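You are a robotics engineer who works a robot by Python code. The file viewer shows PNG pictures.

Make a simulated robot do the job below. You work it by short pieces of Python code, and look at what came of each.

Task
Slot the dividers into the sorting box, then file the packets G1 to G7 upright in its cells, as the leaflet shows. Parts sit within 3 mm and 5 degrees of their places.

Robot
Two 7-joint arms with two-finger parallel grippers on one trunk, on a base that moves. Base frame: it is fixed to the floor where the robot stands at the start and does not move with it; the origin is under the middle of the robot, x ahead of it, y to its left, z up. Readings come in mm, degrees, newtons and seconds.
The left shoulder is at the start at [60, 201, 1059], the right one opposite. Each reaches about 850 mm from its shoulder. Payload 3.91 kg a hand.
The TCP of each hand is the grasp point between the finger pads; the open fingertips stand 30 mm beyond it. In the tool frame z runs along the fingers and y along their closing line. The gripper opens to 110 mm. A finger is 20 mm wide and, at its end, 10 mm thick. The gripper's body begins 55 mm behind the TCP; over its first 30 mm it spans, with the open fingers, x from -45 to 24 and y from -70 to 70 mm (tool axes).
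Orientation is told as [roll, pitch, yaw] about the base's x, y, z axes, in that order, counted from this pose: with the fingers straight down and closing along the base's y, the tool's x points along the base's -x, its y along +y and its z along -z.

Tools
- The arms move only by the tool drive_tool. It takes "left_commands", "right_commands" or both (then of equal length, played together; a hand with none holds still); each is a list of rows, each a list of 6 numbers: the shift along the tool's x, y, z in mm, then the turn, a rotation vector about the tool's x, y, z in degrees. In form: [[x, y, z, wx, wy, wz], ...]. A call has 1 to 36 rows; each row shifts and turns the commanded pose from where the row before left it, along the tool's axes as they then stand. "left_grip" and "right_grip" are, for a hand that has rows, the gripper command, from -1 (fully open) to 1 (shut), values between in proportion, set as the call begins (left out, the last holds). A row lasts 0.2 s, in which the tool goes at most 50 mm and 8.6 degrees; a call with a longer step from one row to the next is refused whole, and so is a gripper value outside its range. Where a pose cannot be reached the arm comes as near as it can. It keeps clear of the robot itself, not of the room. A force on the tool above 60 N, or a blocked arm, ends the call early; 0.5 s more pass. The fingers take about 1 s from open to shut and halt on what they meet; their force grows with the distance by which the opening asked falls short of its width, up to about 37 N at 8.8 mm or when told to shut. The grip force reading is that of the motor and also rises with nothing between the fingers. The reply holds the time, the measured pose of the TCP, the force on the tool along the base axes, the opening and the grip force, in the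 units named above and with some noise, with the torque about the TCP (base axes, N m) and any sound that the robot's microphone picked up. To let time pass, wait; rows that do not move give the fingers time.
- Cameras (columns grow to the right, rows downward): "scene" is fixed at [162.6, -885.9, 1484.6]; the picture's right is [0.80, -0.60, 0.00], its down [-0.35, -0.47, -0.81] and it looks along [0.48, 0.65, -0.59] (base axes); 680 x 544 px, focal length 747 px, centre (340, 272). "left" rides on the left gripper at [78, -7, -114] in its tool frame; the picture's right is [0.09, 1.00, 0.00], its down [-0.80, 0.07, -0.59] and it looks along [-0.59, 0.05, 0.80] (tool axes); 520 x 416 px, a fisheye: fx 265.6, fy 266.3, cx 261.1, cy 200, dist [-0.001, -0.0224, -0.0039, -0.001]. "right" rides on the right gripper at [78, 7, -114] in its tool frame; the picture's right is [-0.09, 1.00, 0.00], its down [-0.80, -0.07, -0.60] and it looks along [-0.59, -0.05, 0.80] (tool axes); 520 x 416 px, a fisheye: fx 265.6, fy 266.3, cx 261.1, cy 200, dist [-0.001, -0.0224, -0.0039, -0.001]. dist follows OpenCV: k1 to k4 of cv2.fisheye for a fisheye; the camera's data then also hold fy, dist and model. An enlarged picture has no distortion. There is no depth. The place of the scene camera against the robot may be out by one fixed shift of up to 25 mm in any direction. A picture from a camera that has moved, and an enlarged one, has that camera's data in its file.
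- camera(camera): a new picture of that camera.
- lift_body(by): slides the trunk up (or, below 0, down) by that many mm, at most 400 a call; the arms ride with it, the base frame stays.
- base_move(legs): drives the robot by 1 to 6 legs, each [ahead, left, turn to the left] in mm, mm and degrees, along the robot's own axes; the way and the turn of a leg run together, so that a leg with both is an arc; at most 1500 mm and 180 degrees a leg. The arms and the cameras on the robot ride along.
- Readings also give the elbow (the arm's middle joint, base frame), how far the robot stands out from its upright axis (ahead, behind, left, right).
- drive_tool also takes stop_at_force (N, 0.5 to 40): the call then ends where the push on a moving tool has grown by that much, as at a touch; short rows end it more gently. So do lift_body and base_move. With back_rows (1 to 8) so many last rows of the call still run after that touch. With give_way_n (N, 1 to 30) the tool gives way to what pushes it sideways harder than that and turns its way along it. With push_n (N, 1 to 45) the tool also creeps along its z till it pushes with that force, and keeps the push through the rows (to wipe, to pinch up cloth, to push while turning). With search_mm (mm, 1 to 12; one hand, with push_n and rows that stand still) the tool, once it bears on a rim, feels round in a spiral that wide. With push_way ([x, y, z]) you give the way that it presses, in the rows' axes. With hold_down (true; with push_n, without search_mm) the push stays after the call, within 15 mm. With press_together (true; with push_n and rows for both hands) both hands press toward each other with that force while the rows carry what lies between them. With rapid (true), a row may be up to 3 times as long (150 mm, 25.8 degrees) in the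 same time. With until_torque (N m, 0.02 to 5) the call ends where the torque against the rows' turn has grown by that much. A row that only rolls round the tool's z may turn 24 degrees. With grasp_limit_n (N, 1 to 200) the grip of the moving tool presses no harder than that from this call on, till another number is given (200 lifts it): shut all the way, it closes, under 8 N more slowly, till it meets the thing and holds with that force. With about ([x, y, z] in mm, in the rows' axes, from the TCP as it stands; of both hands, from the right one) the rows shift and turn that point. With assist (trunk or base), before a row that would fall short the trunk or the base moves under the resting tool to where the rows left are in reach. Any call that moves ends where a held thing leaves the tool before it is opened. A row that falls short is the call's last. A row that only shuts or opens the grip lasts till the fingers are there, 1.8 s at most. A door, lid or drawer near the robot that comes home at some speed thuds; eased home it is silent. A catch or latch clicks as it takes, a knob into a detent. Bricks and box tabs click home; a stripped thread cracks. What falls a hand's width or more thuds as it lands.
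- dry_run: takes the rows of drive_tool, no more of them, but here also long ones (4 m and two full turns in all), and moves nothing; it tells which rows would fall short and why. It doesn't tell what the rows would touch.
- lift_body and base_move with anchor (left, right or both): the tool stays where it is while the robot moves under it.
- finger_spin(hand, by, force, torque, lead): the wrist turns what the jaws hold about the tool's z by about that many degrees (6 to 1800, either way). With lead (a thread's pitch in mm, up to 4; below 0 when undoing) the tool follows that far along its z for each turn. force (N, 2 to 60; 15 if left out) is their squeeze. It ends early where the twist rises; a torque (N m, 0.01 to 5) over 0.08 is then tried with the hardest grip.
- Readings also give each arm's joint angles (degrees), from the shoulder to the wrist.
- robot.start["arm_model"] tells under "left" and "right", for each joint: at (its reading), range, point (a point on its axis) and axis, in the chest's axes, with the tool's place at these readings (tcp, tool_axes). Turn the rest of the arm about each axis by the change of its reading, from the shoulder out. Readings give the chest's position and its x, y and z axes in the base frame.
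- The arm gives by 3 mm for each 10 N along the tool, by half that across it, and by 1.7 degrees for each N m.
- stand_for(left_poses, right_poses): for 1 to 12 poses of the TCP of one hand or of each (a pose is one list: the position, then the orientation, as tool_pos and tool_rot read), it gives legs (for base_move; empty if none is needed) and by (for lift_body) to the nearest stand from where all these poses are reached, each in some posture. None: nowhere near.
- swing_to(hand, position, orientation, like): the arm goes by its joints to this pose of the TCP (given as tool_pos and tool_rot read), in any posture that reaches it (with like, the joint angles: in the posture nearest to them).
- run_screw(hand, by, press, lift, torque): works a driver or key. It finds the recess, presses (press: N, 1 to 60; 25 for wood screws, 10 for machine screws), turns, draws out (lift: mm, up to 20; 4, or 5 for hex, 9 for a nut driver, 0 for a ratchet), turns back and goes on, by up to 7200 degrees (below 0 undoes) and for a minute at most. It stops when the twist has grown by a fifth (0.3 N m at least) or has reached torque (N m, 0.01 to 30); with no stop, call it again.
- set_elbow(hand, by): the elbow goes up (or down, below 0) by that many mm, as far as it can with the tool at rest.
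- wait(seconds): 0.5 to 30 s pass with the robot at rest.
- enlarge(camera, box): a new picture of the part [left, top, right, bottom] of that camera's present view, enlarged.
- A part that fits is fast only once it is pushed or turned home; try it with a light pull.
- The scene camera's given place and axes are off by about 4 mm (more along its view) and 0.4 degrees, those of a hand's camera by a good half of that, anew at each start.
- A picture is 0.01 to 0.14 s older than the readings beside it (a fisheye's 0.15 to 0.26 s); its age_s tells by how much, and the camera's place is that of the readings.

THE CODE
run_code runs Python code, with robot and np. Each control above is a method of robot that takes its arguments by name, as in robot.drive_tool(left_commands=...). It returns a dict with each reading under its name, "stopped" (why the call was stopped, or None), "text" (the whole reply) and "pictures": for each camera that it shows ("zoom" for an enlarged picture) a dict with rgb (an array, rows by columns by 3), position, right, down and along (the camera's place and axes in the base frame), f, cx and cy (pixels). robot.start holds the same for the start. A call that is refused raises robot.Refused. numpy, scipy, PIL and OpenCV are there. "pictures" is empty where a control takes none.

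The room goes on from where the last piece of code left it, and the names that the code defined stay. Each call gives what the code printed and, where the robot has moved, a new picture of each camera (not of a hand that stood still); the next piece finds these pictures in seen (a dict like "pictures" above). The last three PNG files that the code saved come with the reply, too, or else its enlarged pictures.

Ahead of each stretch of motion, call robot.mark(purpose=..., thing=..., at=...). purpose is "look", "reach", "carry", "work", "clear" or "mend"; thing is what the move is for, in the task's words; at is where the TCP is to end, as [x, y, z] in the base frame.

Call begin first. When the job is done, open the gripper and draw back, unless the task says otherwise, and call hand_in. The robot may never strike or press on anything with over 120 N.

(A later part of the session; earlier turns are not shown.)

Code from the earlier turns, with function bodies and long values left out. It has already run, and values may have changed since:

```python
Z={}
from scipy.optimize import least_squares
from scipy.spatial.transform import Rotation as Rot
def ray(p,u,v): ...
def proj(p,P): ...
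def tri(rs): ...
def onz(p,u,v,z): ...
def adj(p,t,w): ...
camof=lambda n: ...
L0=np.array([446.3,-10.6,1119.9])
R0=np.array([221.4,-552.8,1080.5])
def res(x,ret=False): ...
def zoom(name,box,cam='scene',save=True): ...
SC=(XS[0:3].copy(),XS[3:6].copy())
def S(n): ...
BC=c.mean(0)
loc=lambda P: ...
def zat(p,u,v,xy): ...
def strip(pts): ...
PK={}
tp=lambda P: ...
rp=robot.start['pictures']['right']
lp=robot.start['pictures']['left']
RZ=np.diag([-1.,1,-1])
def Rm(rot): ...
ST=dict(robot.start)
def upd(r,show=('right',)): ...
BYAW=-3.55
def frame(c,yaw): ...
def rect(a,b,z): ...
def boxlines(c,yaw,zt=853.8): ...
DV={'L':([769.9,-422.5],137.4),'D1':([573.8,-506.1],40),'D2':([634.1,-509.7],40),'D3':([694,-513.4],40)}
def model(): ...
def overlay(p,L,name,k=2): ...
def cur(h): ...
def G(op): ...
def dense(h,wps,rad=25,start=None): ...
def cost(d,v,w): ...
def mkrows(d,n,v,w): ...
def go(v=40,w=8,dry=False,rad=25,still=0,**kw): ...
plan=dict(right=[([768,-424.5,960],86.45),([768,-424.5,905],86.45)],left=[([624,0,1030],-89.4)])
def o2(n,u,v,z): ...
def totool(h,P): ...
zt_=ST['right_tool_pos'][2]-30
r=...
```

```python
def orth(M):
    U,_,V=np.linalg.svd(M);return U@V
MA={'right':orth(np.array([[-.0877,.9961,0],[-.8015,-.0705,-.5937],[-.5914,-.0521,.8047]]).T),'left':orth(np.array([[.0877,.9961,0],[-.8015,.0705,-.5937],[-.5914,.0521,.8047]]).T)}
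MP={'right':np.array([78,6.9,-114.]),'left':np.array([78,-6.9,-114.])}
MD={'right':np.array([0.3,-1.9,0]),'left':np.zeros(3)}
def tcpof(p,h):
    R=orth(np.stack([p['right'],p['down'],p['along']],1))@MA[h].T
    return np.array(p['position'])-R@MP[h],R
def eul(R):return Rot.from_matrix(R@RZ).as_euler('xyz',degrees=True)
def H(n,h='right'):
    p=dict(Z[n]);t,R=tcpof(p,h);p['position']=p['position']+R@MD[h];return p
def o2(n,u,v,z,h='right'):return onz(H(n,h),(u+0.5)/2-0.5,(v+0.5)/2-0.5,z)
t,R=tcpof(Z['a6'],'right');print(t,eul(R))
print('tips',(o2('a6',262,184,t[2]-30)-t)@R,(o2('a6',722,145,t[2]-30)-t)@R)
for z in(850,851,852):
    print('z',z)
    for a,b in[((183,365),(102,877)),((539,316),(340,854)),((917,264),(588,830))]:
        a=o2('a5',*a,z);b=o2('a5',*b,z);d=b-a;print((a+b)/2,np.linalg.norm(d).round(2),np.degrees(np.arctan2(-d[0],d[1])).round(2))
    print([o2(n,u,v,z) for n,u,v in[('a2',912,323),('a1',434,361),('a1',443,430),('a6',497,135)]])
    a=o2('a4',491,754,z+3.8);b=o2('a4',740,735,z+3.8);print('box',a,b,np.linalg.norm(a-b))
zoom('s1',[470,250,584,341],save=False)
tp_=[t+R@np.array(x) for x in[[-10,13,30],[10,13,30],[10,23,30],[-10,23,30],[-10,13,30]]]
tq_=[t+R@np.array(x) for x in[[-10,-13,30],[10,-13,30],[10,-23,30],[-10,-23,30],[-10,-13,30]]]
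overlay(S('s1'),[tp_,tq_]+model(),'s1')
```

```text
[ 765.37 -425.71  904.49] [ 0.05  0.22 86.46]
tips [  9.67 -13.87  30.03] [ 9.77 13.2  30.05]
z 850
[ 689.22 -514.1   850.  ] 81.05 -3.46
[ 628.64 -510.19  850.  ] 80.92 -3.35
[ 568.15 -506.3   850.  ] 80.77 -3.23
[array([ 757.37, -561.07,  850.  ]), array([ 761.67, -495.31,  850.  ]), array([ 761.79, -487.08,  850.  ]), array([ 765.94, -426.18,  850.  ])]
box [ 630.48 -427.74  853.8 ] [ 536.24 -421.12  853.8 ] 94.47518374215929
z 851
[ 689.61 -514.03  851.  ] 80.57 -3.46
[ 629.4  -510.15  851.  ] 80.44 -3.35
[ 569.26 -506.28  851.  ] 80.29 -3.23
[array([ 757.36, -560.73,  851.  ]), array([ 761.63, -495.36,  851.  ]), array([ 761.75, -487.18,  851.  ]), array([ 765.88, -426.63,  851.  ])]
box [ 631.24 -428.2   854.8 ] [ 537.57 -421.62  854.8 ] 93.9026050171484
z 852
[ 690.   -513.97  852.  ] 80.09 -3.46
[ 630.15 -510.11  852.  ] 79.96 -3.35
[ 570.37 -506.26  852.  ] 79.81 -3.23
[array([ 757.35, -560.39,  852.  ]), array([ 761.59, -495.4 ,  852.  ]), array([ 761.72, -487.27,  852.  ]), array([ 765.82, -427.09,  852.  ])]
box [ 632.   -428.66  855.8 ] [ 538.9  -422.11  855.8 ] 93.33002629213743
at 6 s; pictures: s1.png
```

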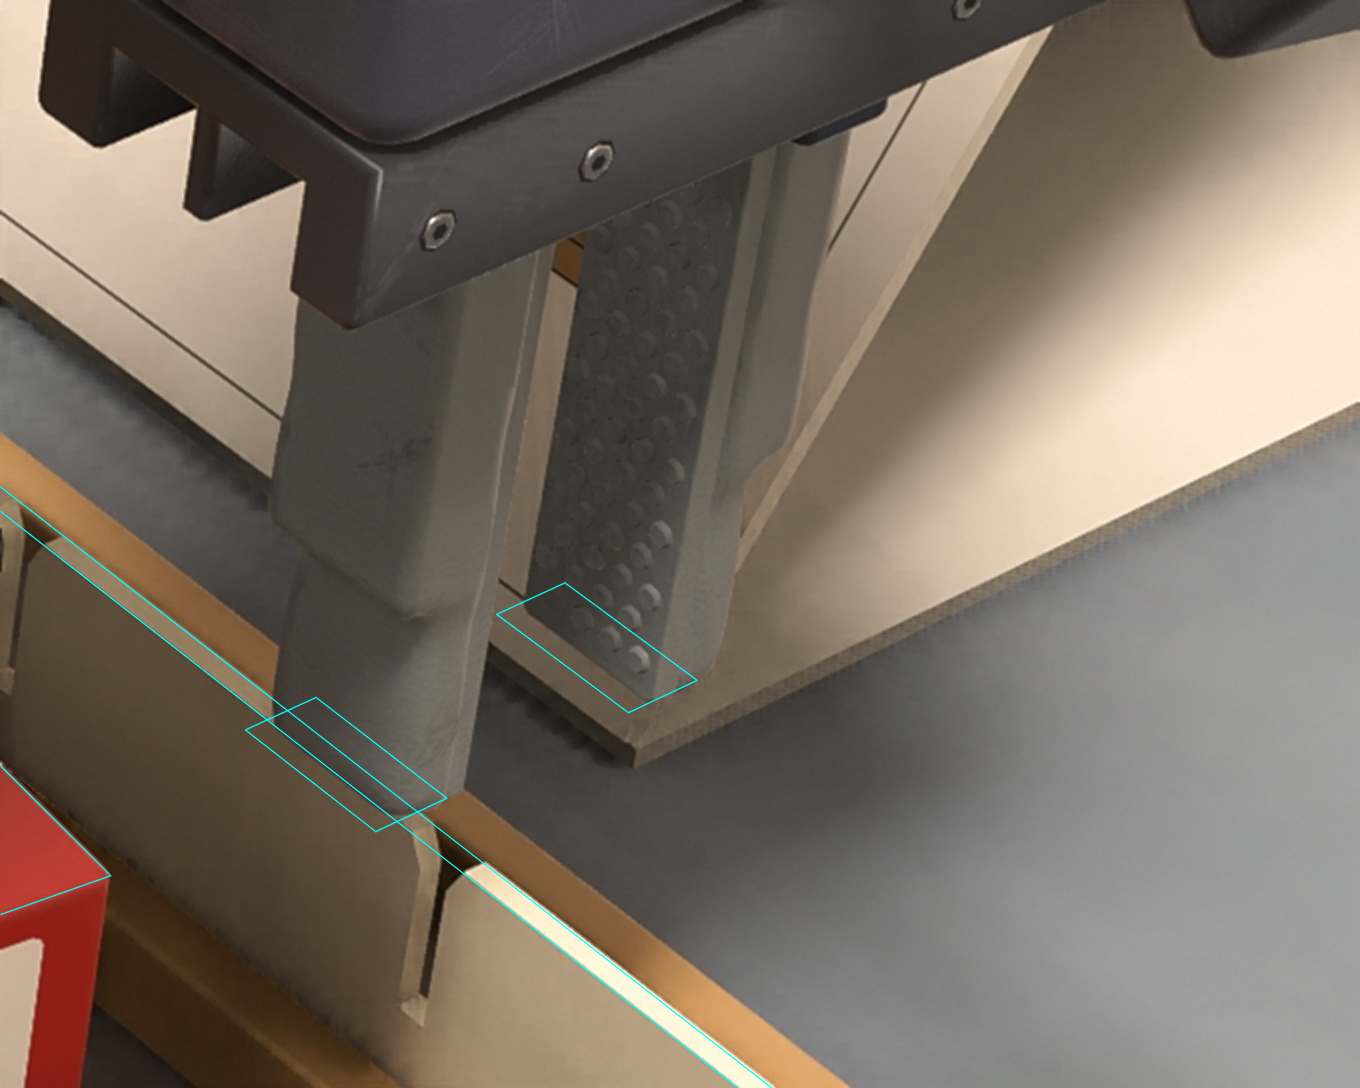

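```python
MD['right']=np.array([0.3,-1.6,0])
sh=np.array([-4.0,-0.5,2.0])
SC=(SC[0]+sh,SC[1]);BC=BC+sh
DV={k:(np.array(c_)+sh[:2],h) for k,(c_,h) in DV.items()}
PK={k:(m+sh,y,P+sh) for k,(m,y,P) in PK.items()}
ZT,ZD,ZP=855.8,852,871.8
def model():
    L=boxlines(BC,BYAW,ZT)
    for k,(c_,h) in DV.items():L.append(frame(c_,BYAW)(rect(1.5,h,ZD)))
    for k,(m,y,P) in PK.items():L.append(frame(m,y)(rect(29.8,11.7,ZP)))
    return L
def cur(h):return tcpof(robot.camera(camera=h)['pictures'][h],h)
def where(h='right'):
    t,R=cur(h);print('  cam-tcp',h,t,eul(R));return t,R
def grip(h,op,n=1,**kw):return upd(robot.drive_tool(**{h+'_commands':[[0]*6]*n,h+'_grip':G(op)},**kw),(h,))
print(DV,BC)
go(right=[([765.8,-423.1,860],86.42)],v=20);t,R=where()
zoom('a1',[190,0,350,200],'right',False);overlay(H('a1'),model(),'a1')
```

```text
{'L': (array([ 765.9, -423. ]), 137.4), 'D1': (array([ 569.8, -506.6]), 40), 'D2': (array([ 630.1, -510.2]), 40), 'D3': (array([ 690. , -513.9]), 40)} [ 593.5  -282.17  855.8 ]
right pos [766.3, -421.6, 860.8] rot [0.1, 0.2, 86.4] F [0.2, -0.8, -0.4] T [-0.01, -0.02, 0.03] open 25.9 grip 0.0 t 7.2 stop None
  | right joints allow a turn about the tool's z of: [290.0, -110.0]
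  cam-tcp right [ 765.57 -420.77  859.64] [ 0.15  0.1  86.4 ]
at 7 s; pictures: scene, right, a1.png
```

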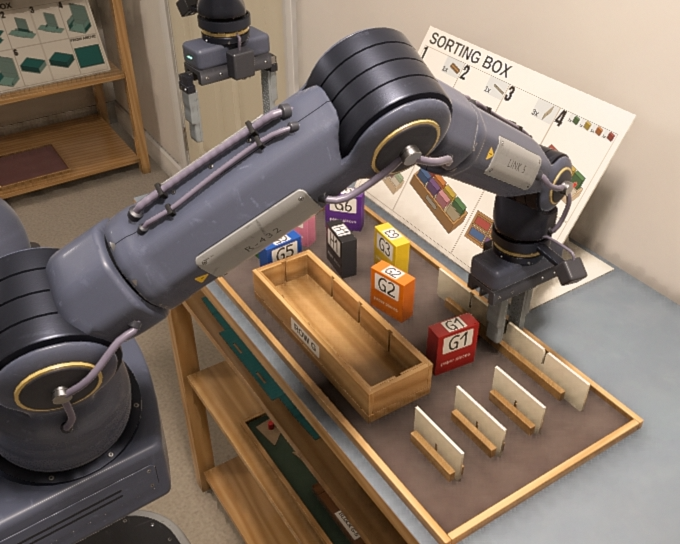

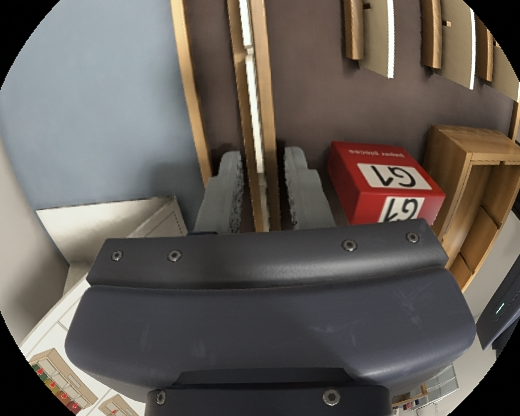

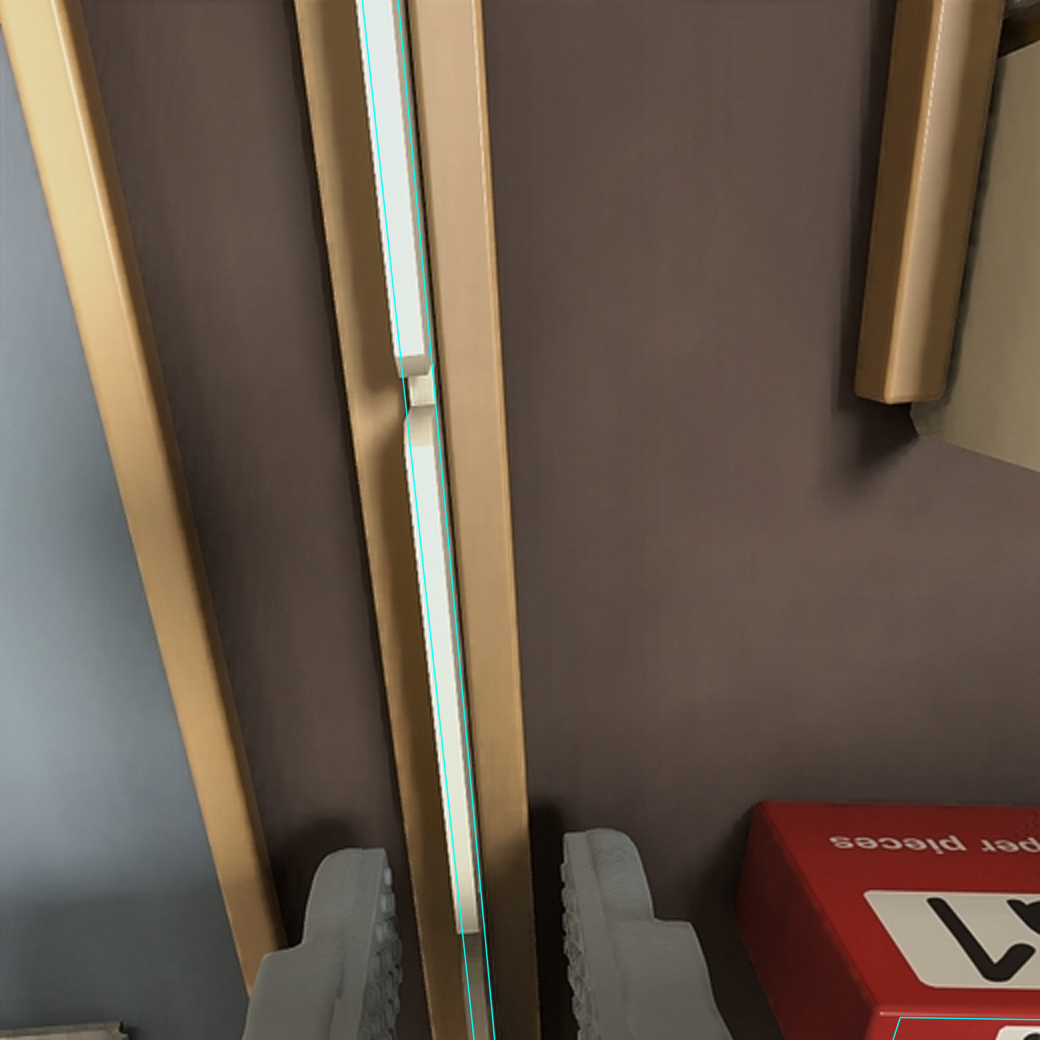

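```python
def T(n,h='right'):
    p=dict(Z[n]);p['position']=MP[h]+MD[h];p['right'],p['down'],p['along']=MA[h].T;return p
def t2(n,u,v,z,h='right'):return onz(T(n,h),(u+0.5)/2-0.5,(v+0.5)/2-0.5,z)
for z in(7,8,9):print([t2('a1',u,v,z) for u,v in[(374,0),(410,355),(419,447),(467,932)]])
grip('right',0)
zoom('a2',[0,30,190,230],'right',False);zoom('a1',[190,0,350,200],'right',False)
Lt=[[[137.4,-1.5,8],[137.4,1.5,8],[-100,1.5,8],[-100,-1.5,8],[137.4,-1.5,8]]]
overlay(T('a2'),[],'a2');overlay(T('a1'),Lt,'a1')
```

```text
[array([97.5 , -1.01,  7.  ]), array([72.67, -1.03,  7.  ]), array([64.8 , -1.07,  7.  ]), array([ 7.45, -1.28,  7.  ])]
[array([97.66, -1.07,  8.  ]), array([72.63, -1.08,  8.  ]), array([64.69, -1.12,  8.  ]), array([ 6.87, -1.33,  8.  ])]
[array([97.82, -1.12,  9.  ]), array([72.58, -1.13,  9.  ]), array([64.58, -1.17,  9.  ]), array([ 6.28, -1.39,  9.  ])]
right pos [766.2, -422.0, 861.1] rot [-0.1, -0.1, 86.3] F [1.7, -0.3, 0.9] T [0.0, -0.04, 0.03] open 1.9 grip 37.0 t 8.2 stop None
  | right joints allow a turn about the tool's z of: [290.0, -110.0]
at 8 s; pictures: scene, right, a2.png, a1.png
```

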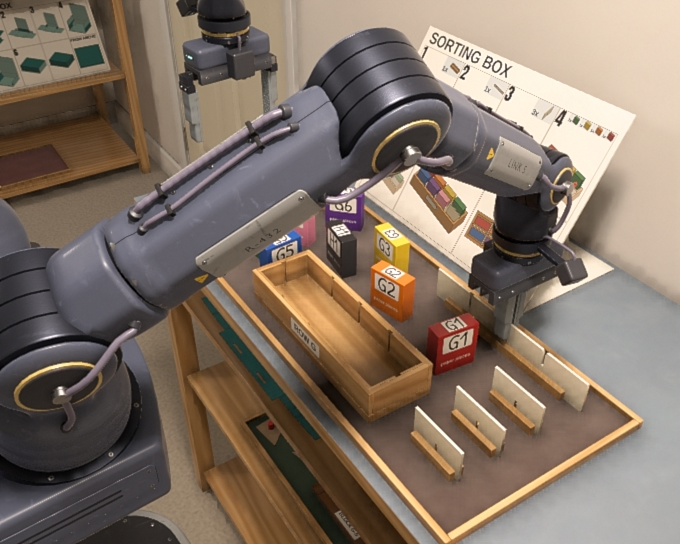

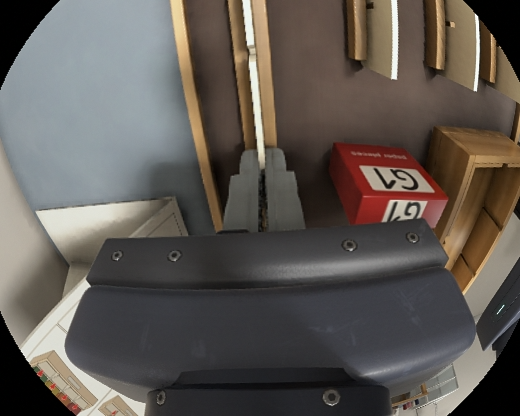

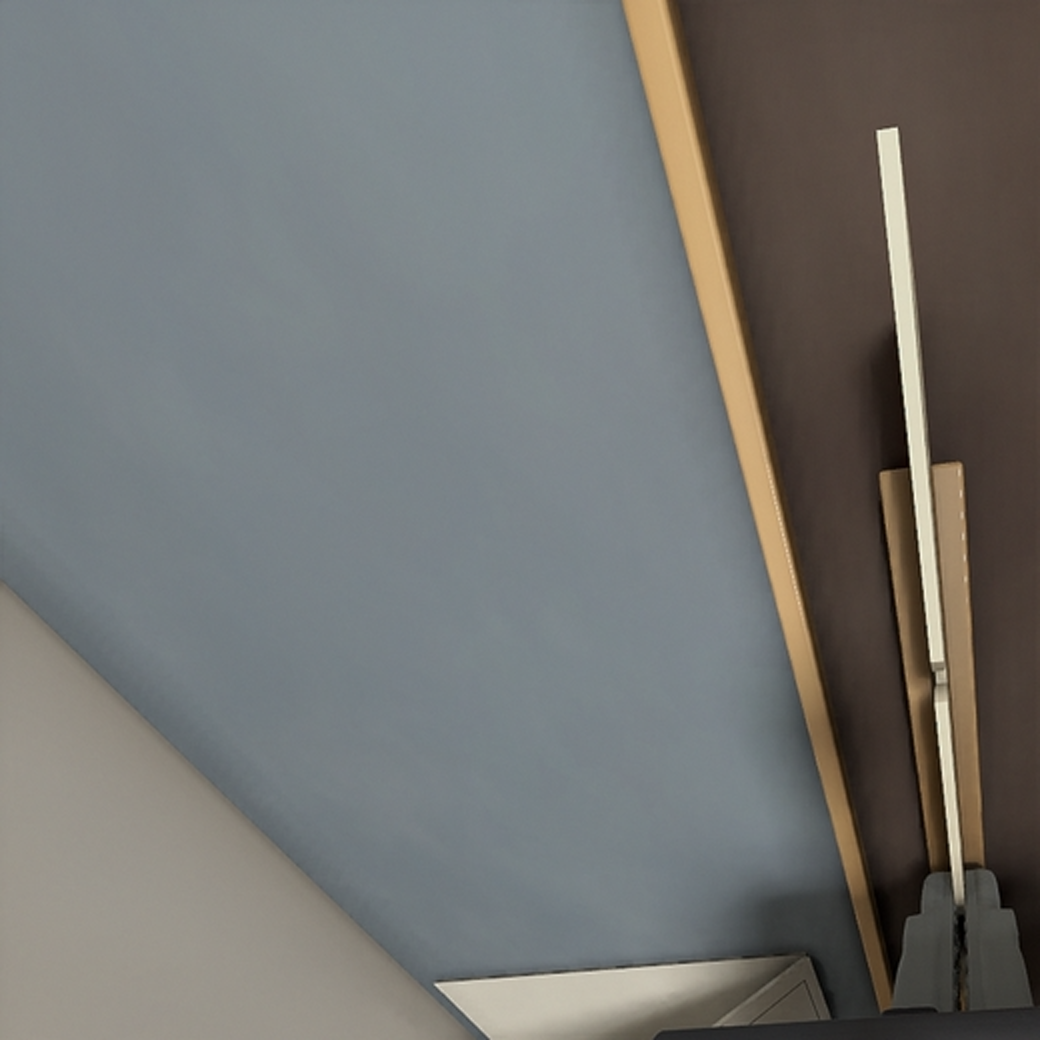

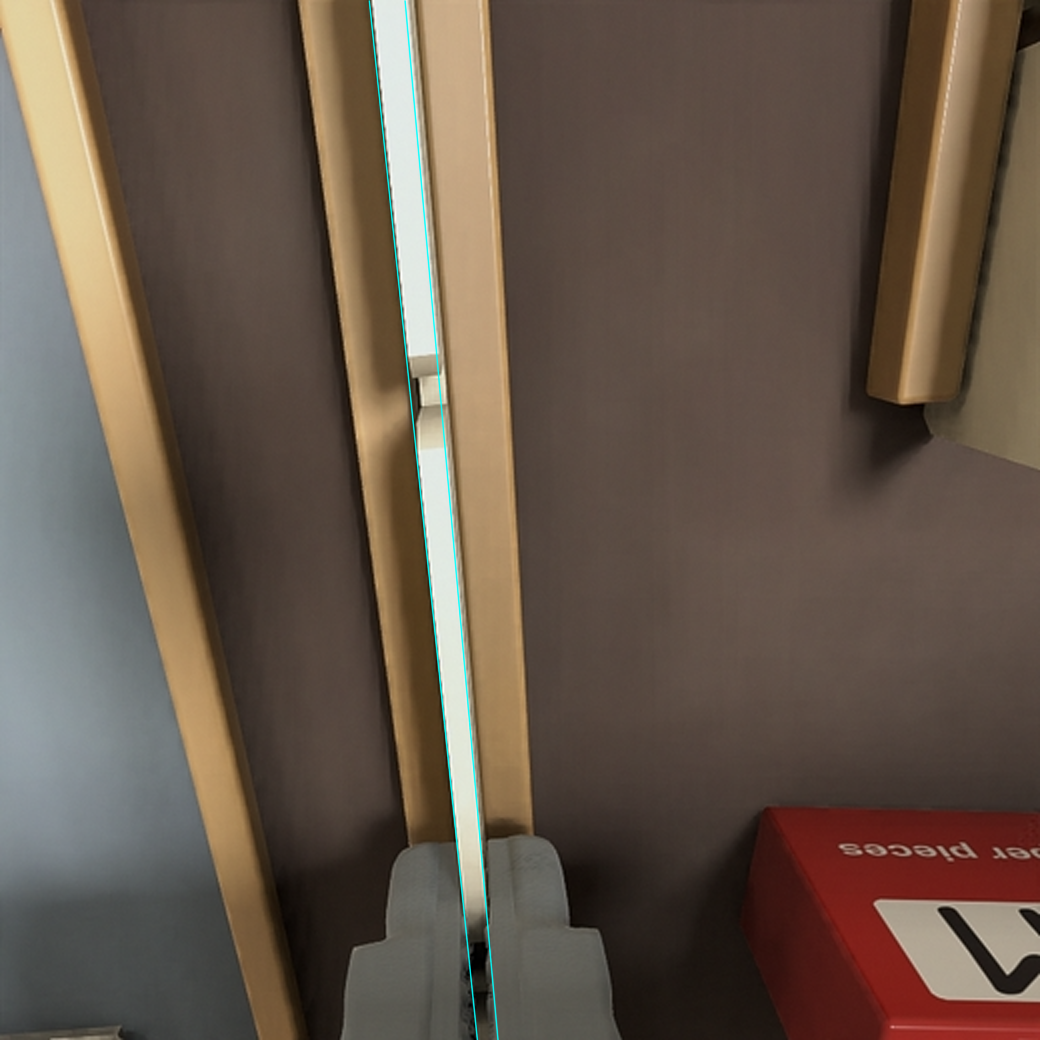

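```python
for z in(7,8,10,12):print([t2(n,u,v,z) for n,u,v in[('a2',888,128),('a1',421,355),('a1',431,448)]])
def cur(h):
    t,R=tcpof(robot.camera(camera=h)['pictures'][h],h)
    return (t+np.array(ST[h+'_tool_pos']))/2,orth(R+Rm(ST[h+'_tool_rot']))
t,R=where()
robot.mark(purpose='carry',thing='long divider',at=[593.5,-281.5,872])
go(right=[([t[0],t[1],955],86.4),([593.6,-281.5,955],86.45),([593.6,-281.5,920],86.45)],v=30,rad=22);t,R=where()
zoom('a2',[0,30,190,230],'right',False);overlay(H('a2'),boxlines(BC,BYAW,ZT),'a2')
zoom('a3',[200,160,280,235],'left',False);overlay(Z['a3'],[],'a3')
zoom('s1',[235,225,465,425],save=False);overlay(S('s1'),[],'s1')
```

```text
[array([136.13,   0.5 ,   7.  ]), array([72.58,  0.04,  7.  ]), array([64.61,  0.14,  7.  ])]
[array([136.61,   0.46,   8.  ]), array([72.53, -0.  ,  8.  ]), array([64.49,  0.1 ,  8.  ])]
[array([137.57,   0.38,  10.  ]), array([72.44, -0.09, 10.  ]), array([64.27,  0.01, 10.  ])]
[array([138.52,   0.3 ,  12.  ]), array([72.34, -0.18, 12.  ]), array([64.04, -0.07, 12.  ])]
  cam-tcp right [ 766.18 -422.39  860.88] [-0.1  -0.11 86.36]
right pos [593.1, -281.4, 922.0] rot [0.0, 0.0, 86.3] F [0.6, 0.4, -0.8] T [0.0, 0.01, 0.03] open 1.9 grip 37.2 t 11.2 stop None
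  | right joints allow a turn about the tool's z of: [300.0, -140.0]
  cam-tcp right [ 592.13 -280.97  922.55] [ 0.03 -0.04 86.36]
at 11 s; pictures: scene, right, a2.png, a3.png, s1.png
```

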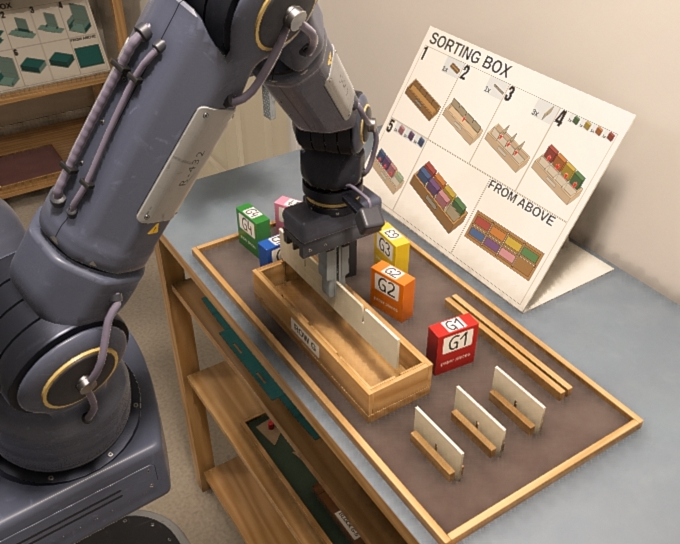

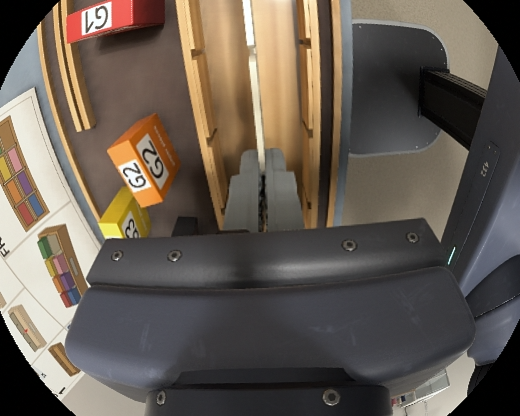

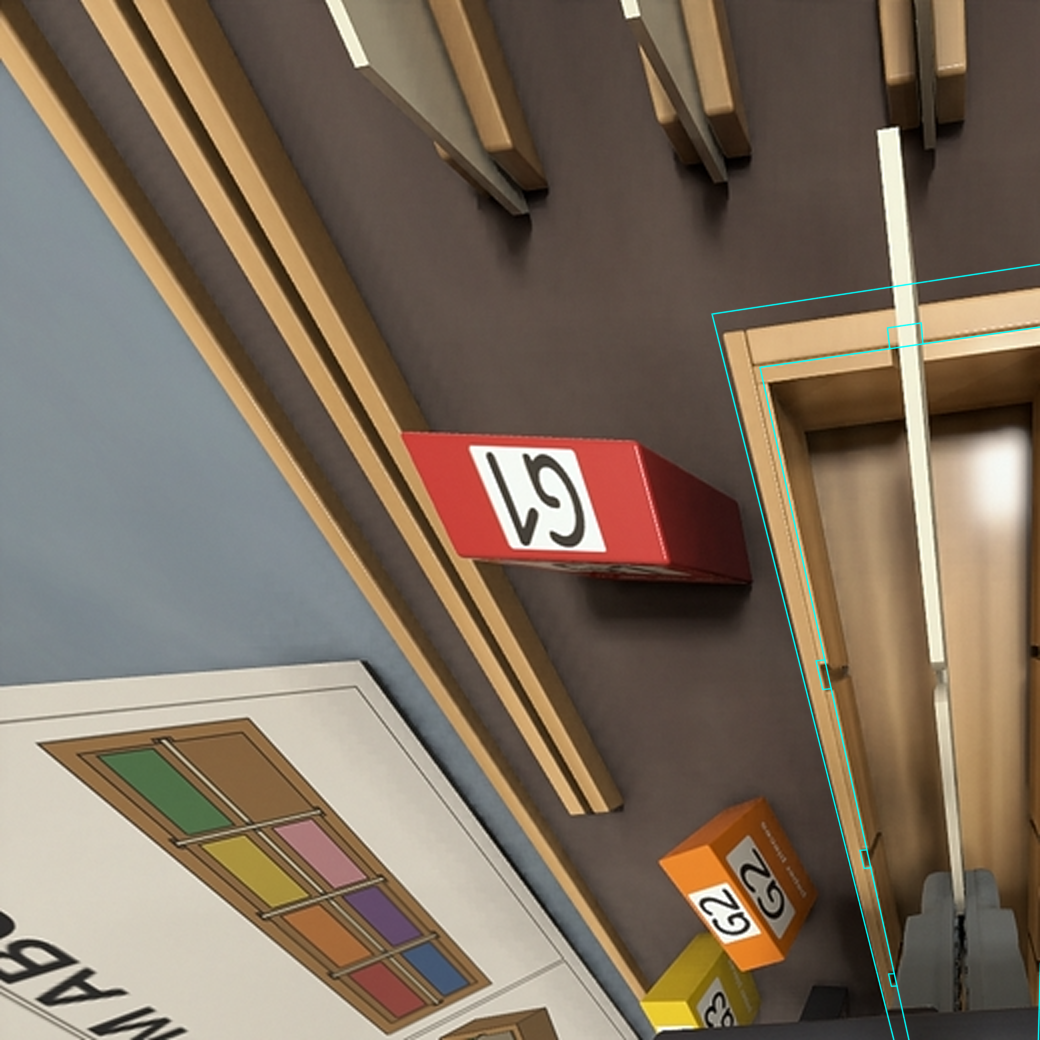

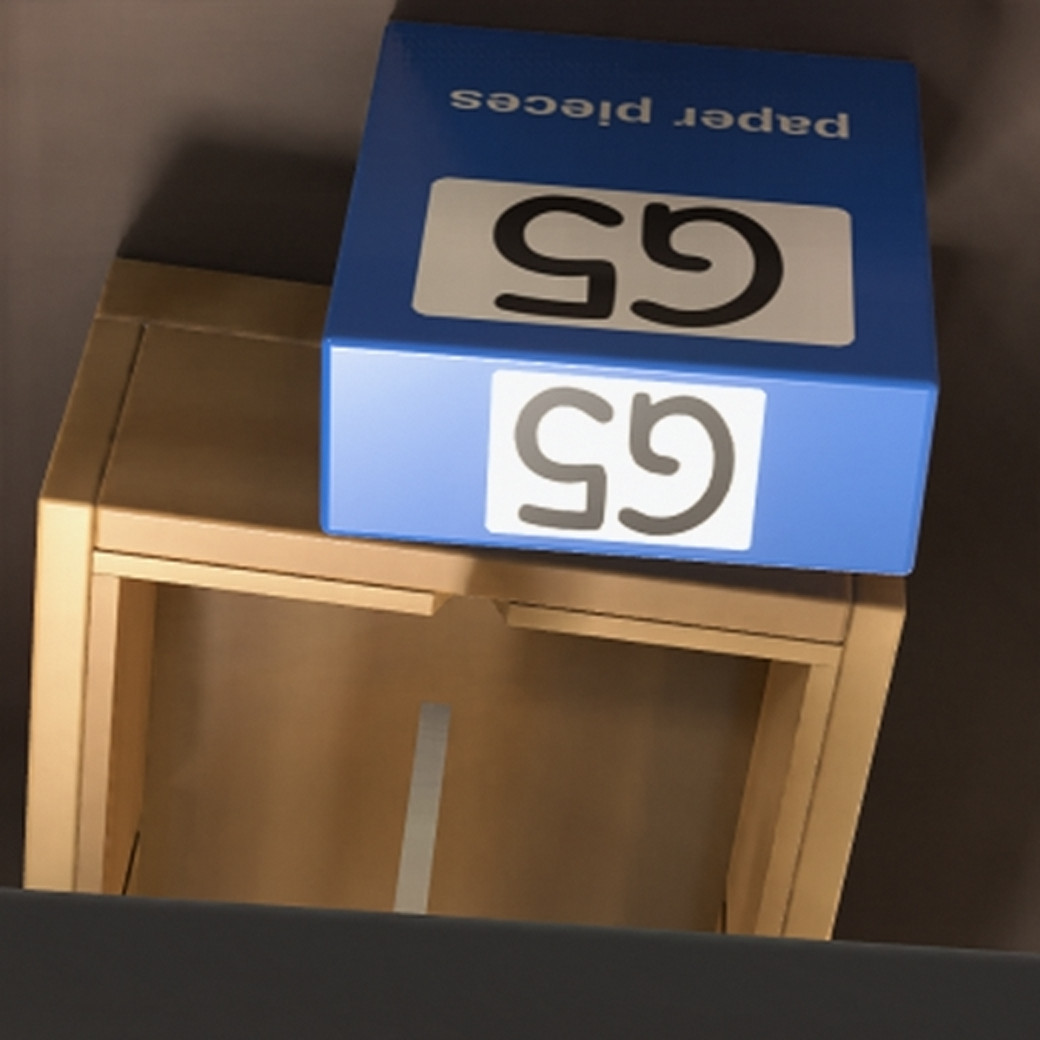

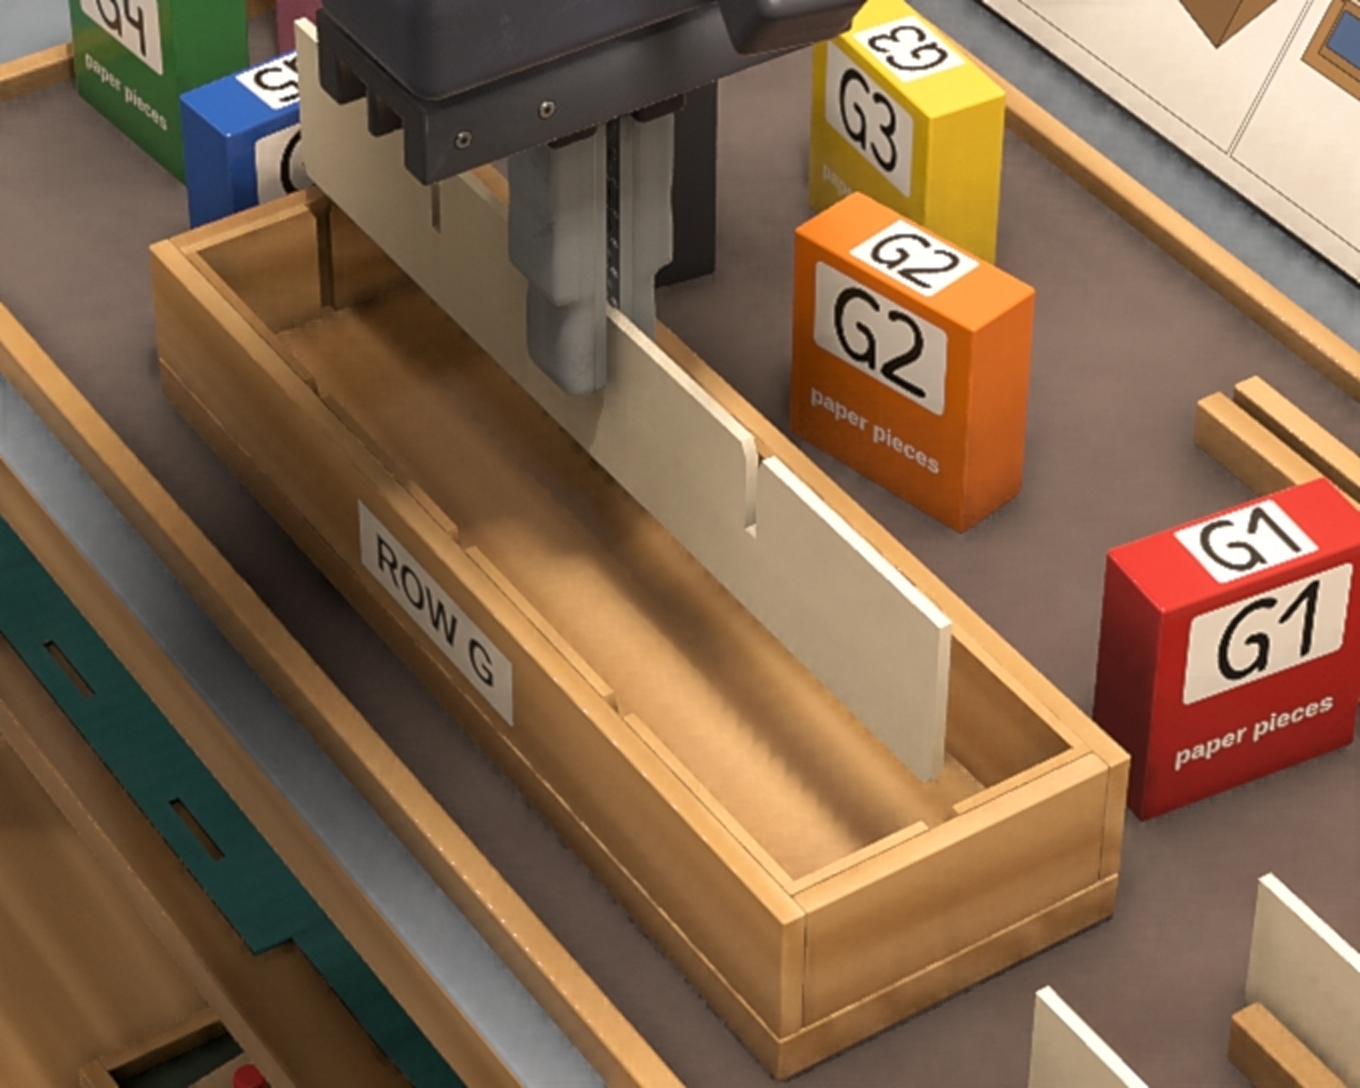

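```python
zoom('a4',[370,80,520,260],'right',False);zoom('a1',[170,0,340,170],'right',False);zoom('a5',[250,0,400,40],'right',False)
for n in('a4','a1','a5'):overlay(Z[n],[],n)
```

```text
at 11 s; pictures: a4.png, a1.png, a5.png
```

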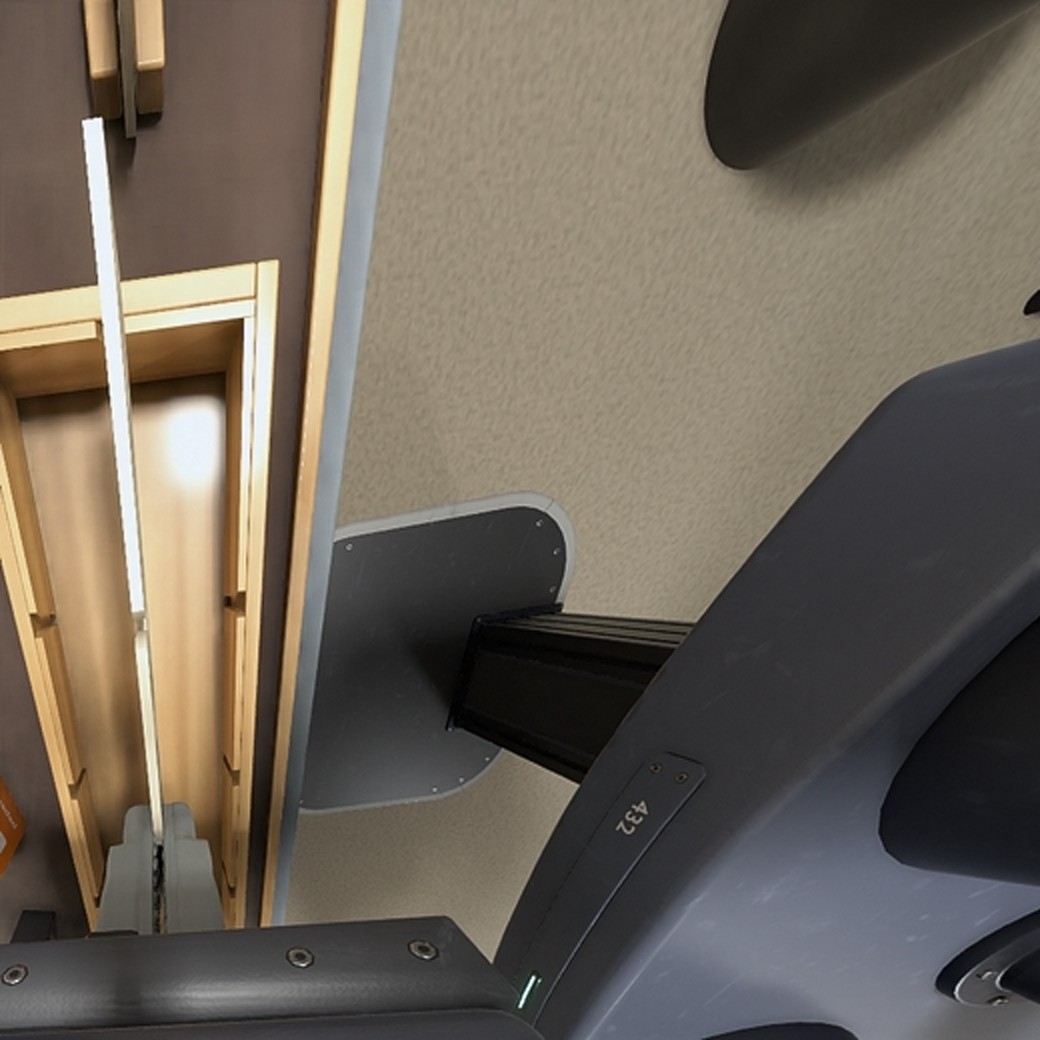

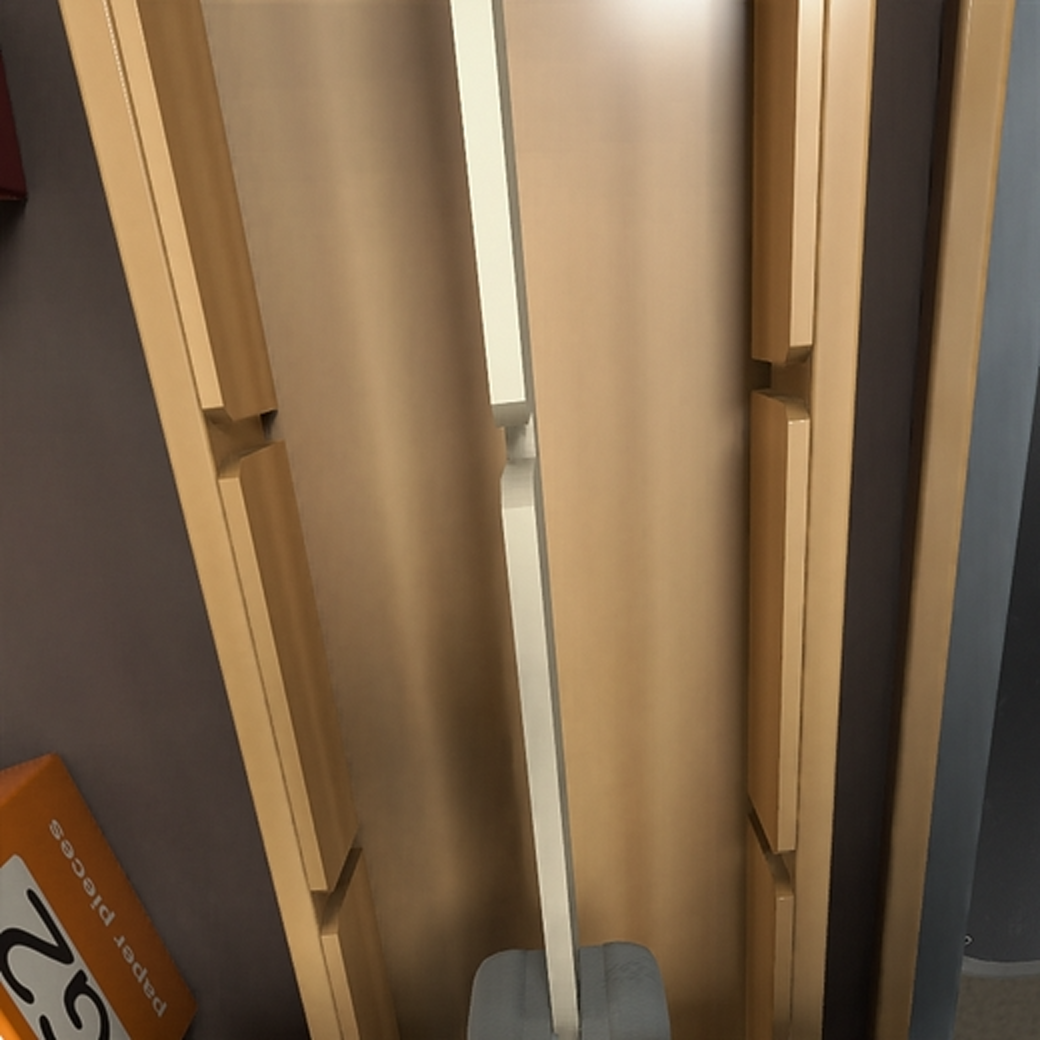

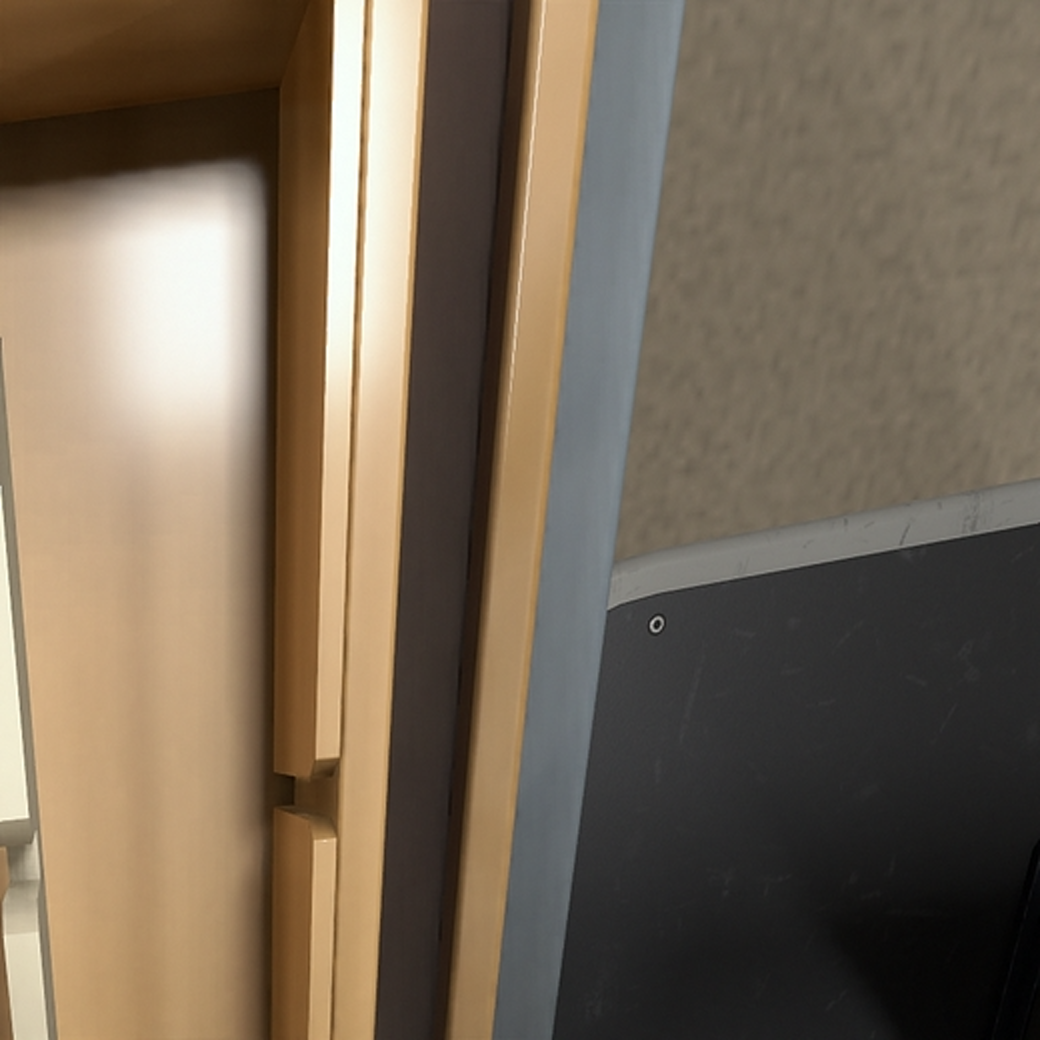

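```python
def pnp(obs,x0,h='right',tilt=0.3):
    def f(x):
        R=Rot.from_euler('xyz',x[3:],degrees=True).as_matrix();r=[]
        for n,u,v,P in obs:r+=list(((proj(T(n,h),R@np.array(P,float)+x[:3])[0]+0.5)*2-0.5-[u,v])/1.5)
        return np.array(r+list(x[3:5]/tilt))
    s=least_squares(f,np.array(x0,float));print('pose',s.x,'res',s.fun*1.5);return s.x
obs=[('a2',724,334,[143.6,-46.6,0]),('a4',279,260,[143.6,46.6,0]),('a2',769,381,[134.6,-37.7,0]),('a4',244,318,[134.6,37.7,0]),
('a1',220,407,[72.1,-37.7,0]),('a1',239,477,[63.9,-37.7,0]),('a1',790,347,[72.1,37.7,0]),('a1',788,421,[63.9,37.7,0]),
('a1',327,891,[4.1,-37.7,0]),('a1',337,934,[-4.1,-37.7,0]),('a1',778,851,[4.1,37.7,0]),('a1',776,897,[-4.1,37.7,0])]
x=pnp(obs,[0,0,66,0,0,0]);x=pnp(obs,[0,0,66,0,0,0],tilt=0.01)
for n,u,v,P in obs:print(t2(n,u,v,x[2])-P)
print([t2('a1',u,v,9) for u,v in[(508,403),(518,506)]])
h2=lambda u:(u+0.5)/2-0.5
for z in(912,913,914):
    a=onz(S('s1'),h2(300),h2(20),z);b=onz(S('s1'),h2(945),h2(627),z);print(loc(a),loc(b),np.linalg.norm(a-b))
print(onz(Z['a3'],h2(433),h2(613),855.8),onz(Z['a3'],h2(508),h2(622),855.8),onz(Z['a3'],h2(436),h2(704),871.5),onz(Z['a3'],h2(436),h2(704),868.5))
```

```text
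pose [ 0.19 -2.89 71.51  0.25 -0.35  0.09] res [-2.11 -0.61  0.69 -1.04 -1.26  2.74  0.61  0.14  2.81 -0.35 -0.95  0.53  0.    0.09  0.17  0.43 -0.51 -2.11 -0.8   0.06 -0.38 -0.23  0.47  0.69  1.24 -1.77]
pose [ 0.12 -2.92 71.91  0.   -0.    0.09] res [-2.6  -0.7   1.16 -2.19 -1.63  2.74  0.84 -0.52  2.91  0.27 -0.79  1.03 -0.03  0.83  0.08  1.17 -0.1  -2.94 -0.38 -0.99 -0.79 -0.27  0.02  0.48  0.07 -0.16]
[ 0.02 -2.07 71.91]
[-0.28 -2.97 71.91]
[ 0.59 -2.12 71.91]
[-0.02 -2.94 71.91]
[ 0.24 -3.19 71.91]
[ 0.29 -2.68 71.91]
[ 0.14 -2.81 71.91]
[ 0.19 -2.83 71.91]
[-0.34 -3.01 71.91]
[-0.01 -2.9  71.91]
[-0.   -2.78 71.91]
[ 0.14 -2.93 71.91]
[array([72.42,  0.17,  9.  ]), array([64.43,  0.19,  9.  ])]
[ -1.37 139.07 912.  ] [  -2.12 -136.    912.  ] 275.0697393182598
[ -2.08 137.7  913.  ] [  -2.83 -136.88  913.  ] 274.5827561546647
[ -2.8  136.33 914.  ] [  -3.54 -137.76  914.  ] 274.0957729910696
[ 599.08 -145.96  855.8 ] [ 607.19 -146.37  855.8 ] [ 600.71 -145.69  871.5 ] [ 600.55 -148.15  868.5 ]
at 11 s; pictures: none, as the robot has not moved
```

```python
print([(Z[n]['position'],Z[n]['age_s']) for n in('a2','a4','a1')])
upd(robot.wait(seconds=0.5));where()
zoom('a1',[170,0,340,170],'right',False);overlay(Z['a1'],[],'a1')
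zoom('a4',[370,80,520,260],'right',False);overlay(Z['a4'],[],'a4')
```

```text
[(array([ 579.5, -358.1, 1037. ]), 0.242), (array([ 579.5, -358.1, 1037. ]), 0.242), (array([ 579.5, -358.1, 1037. ]), 0.242)]
right pos [593.1, -281.4, 922.3] rot [0.0, 0.0, 86.3] F [-0.5, 0.3, -0.3] T [0.03, 0.04, -0.02] open 1.9 grip 36.9 t 11.7 stop None
  cam-tcp right [ 592.15 -280.95  922.86] [ 0.02 -0.04 86.36]
at 12 s; pictures: scene, a1.png, a4.png
```

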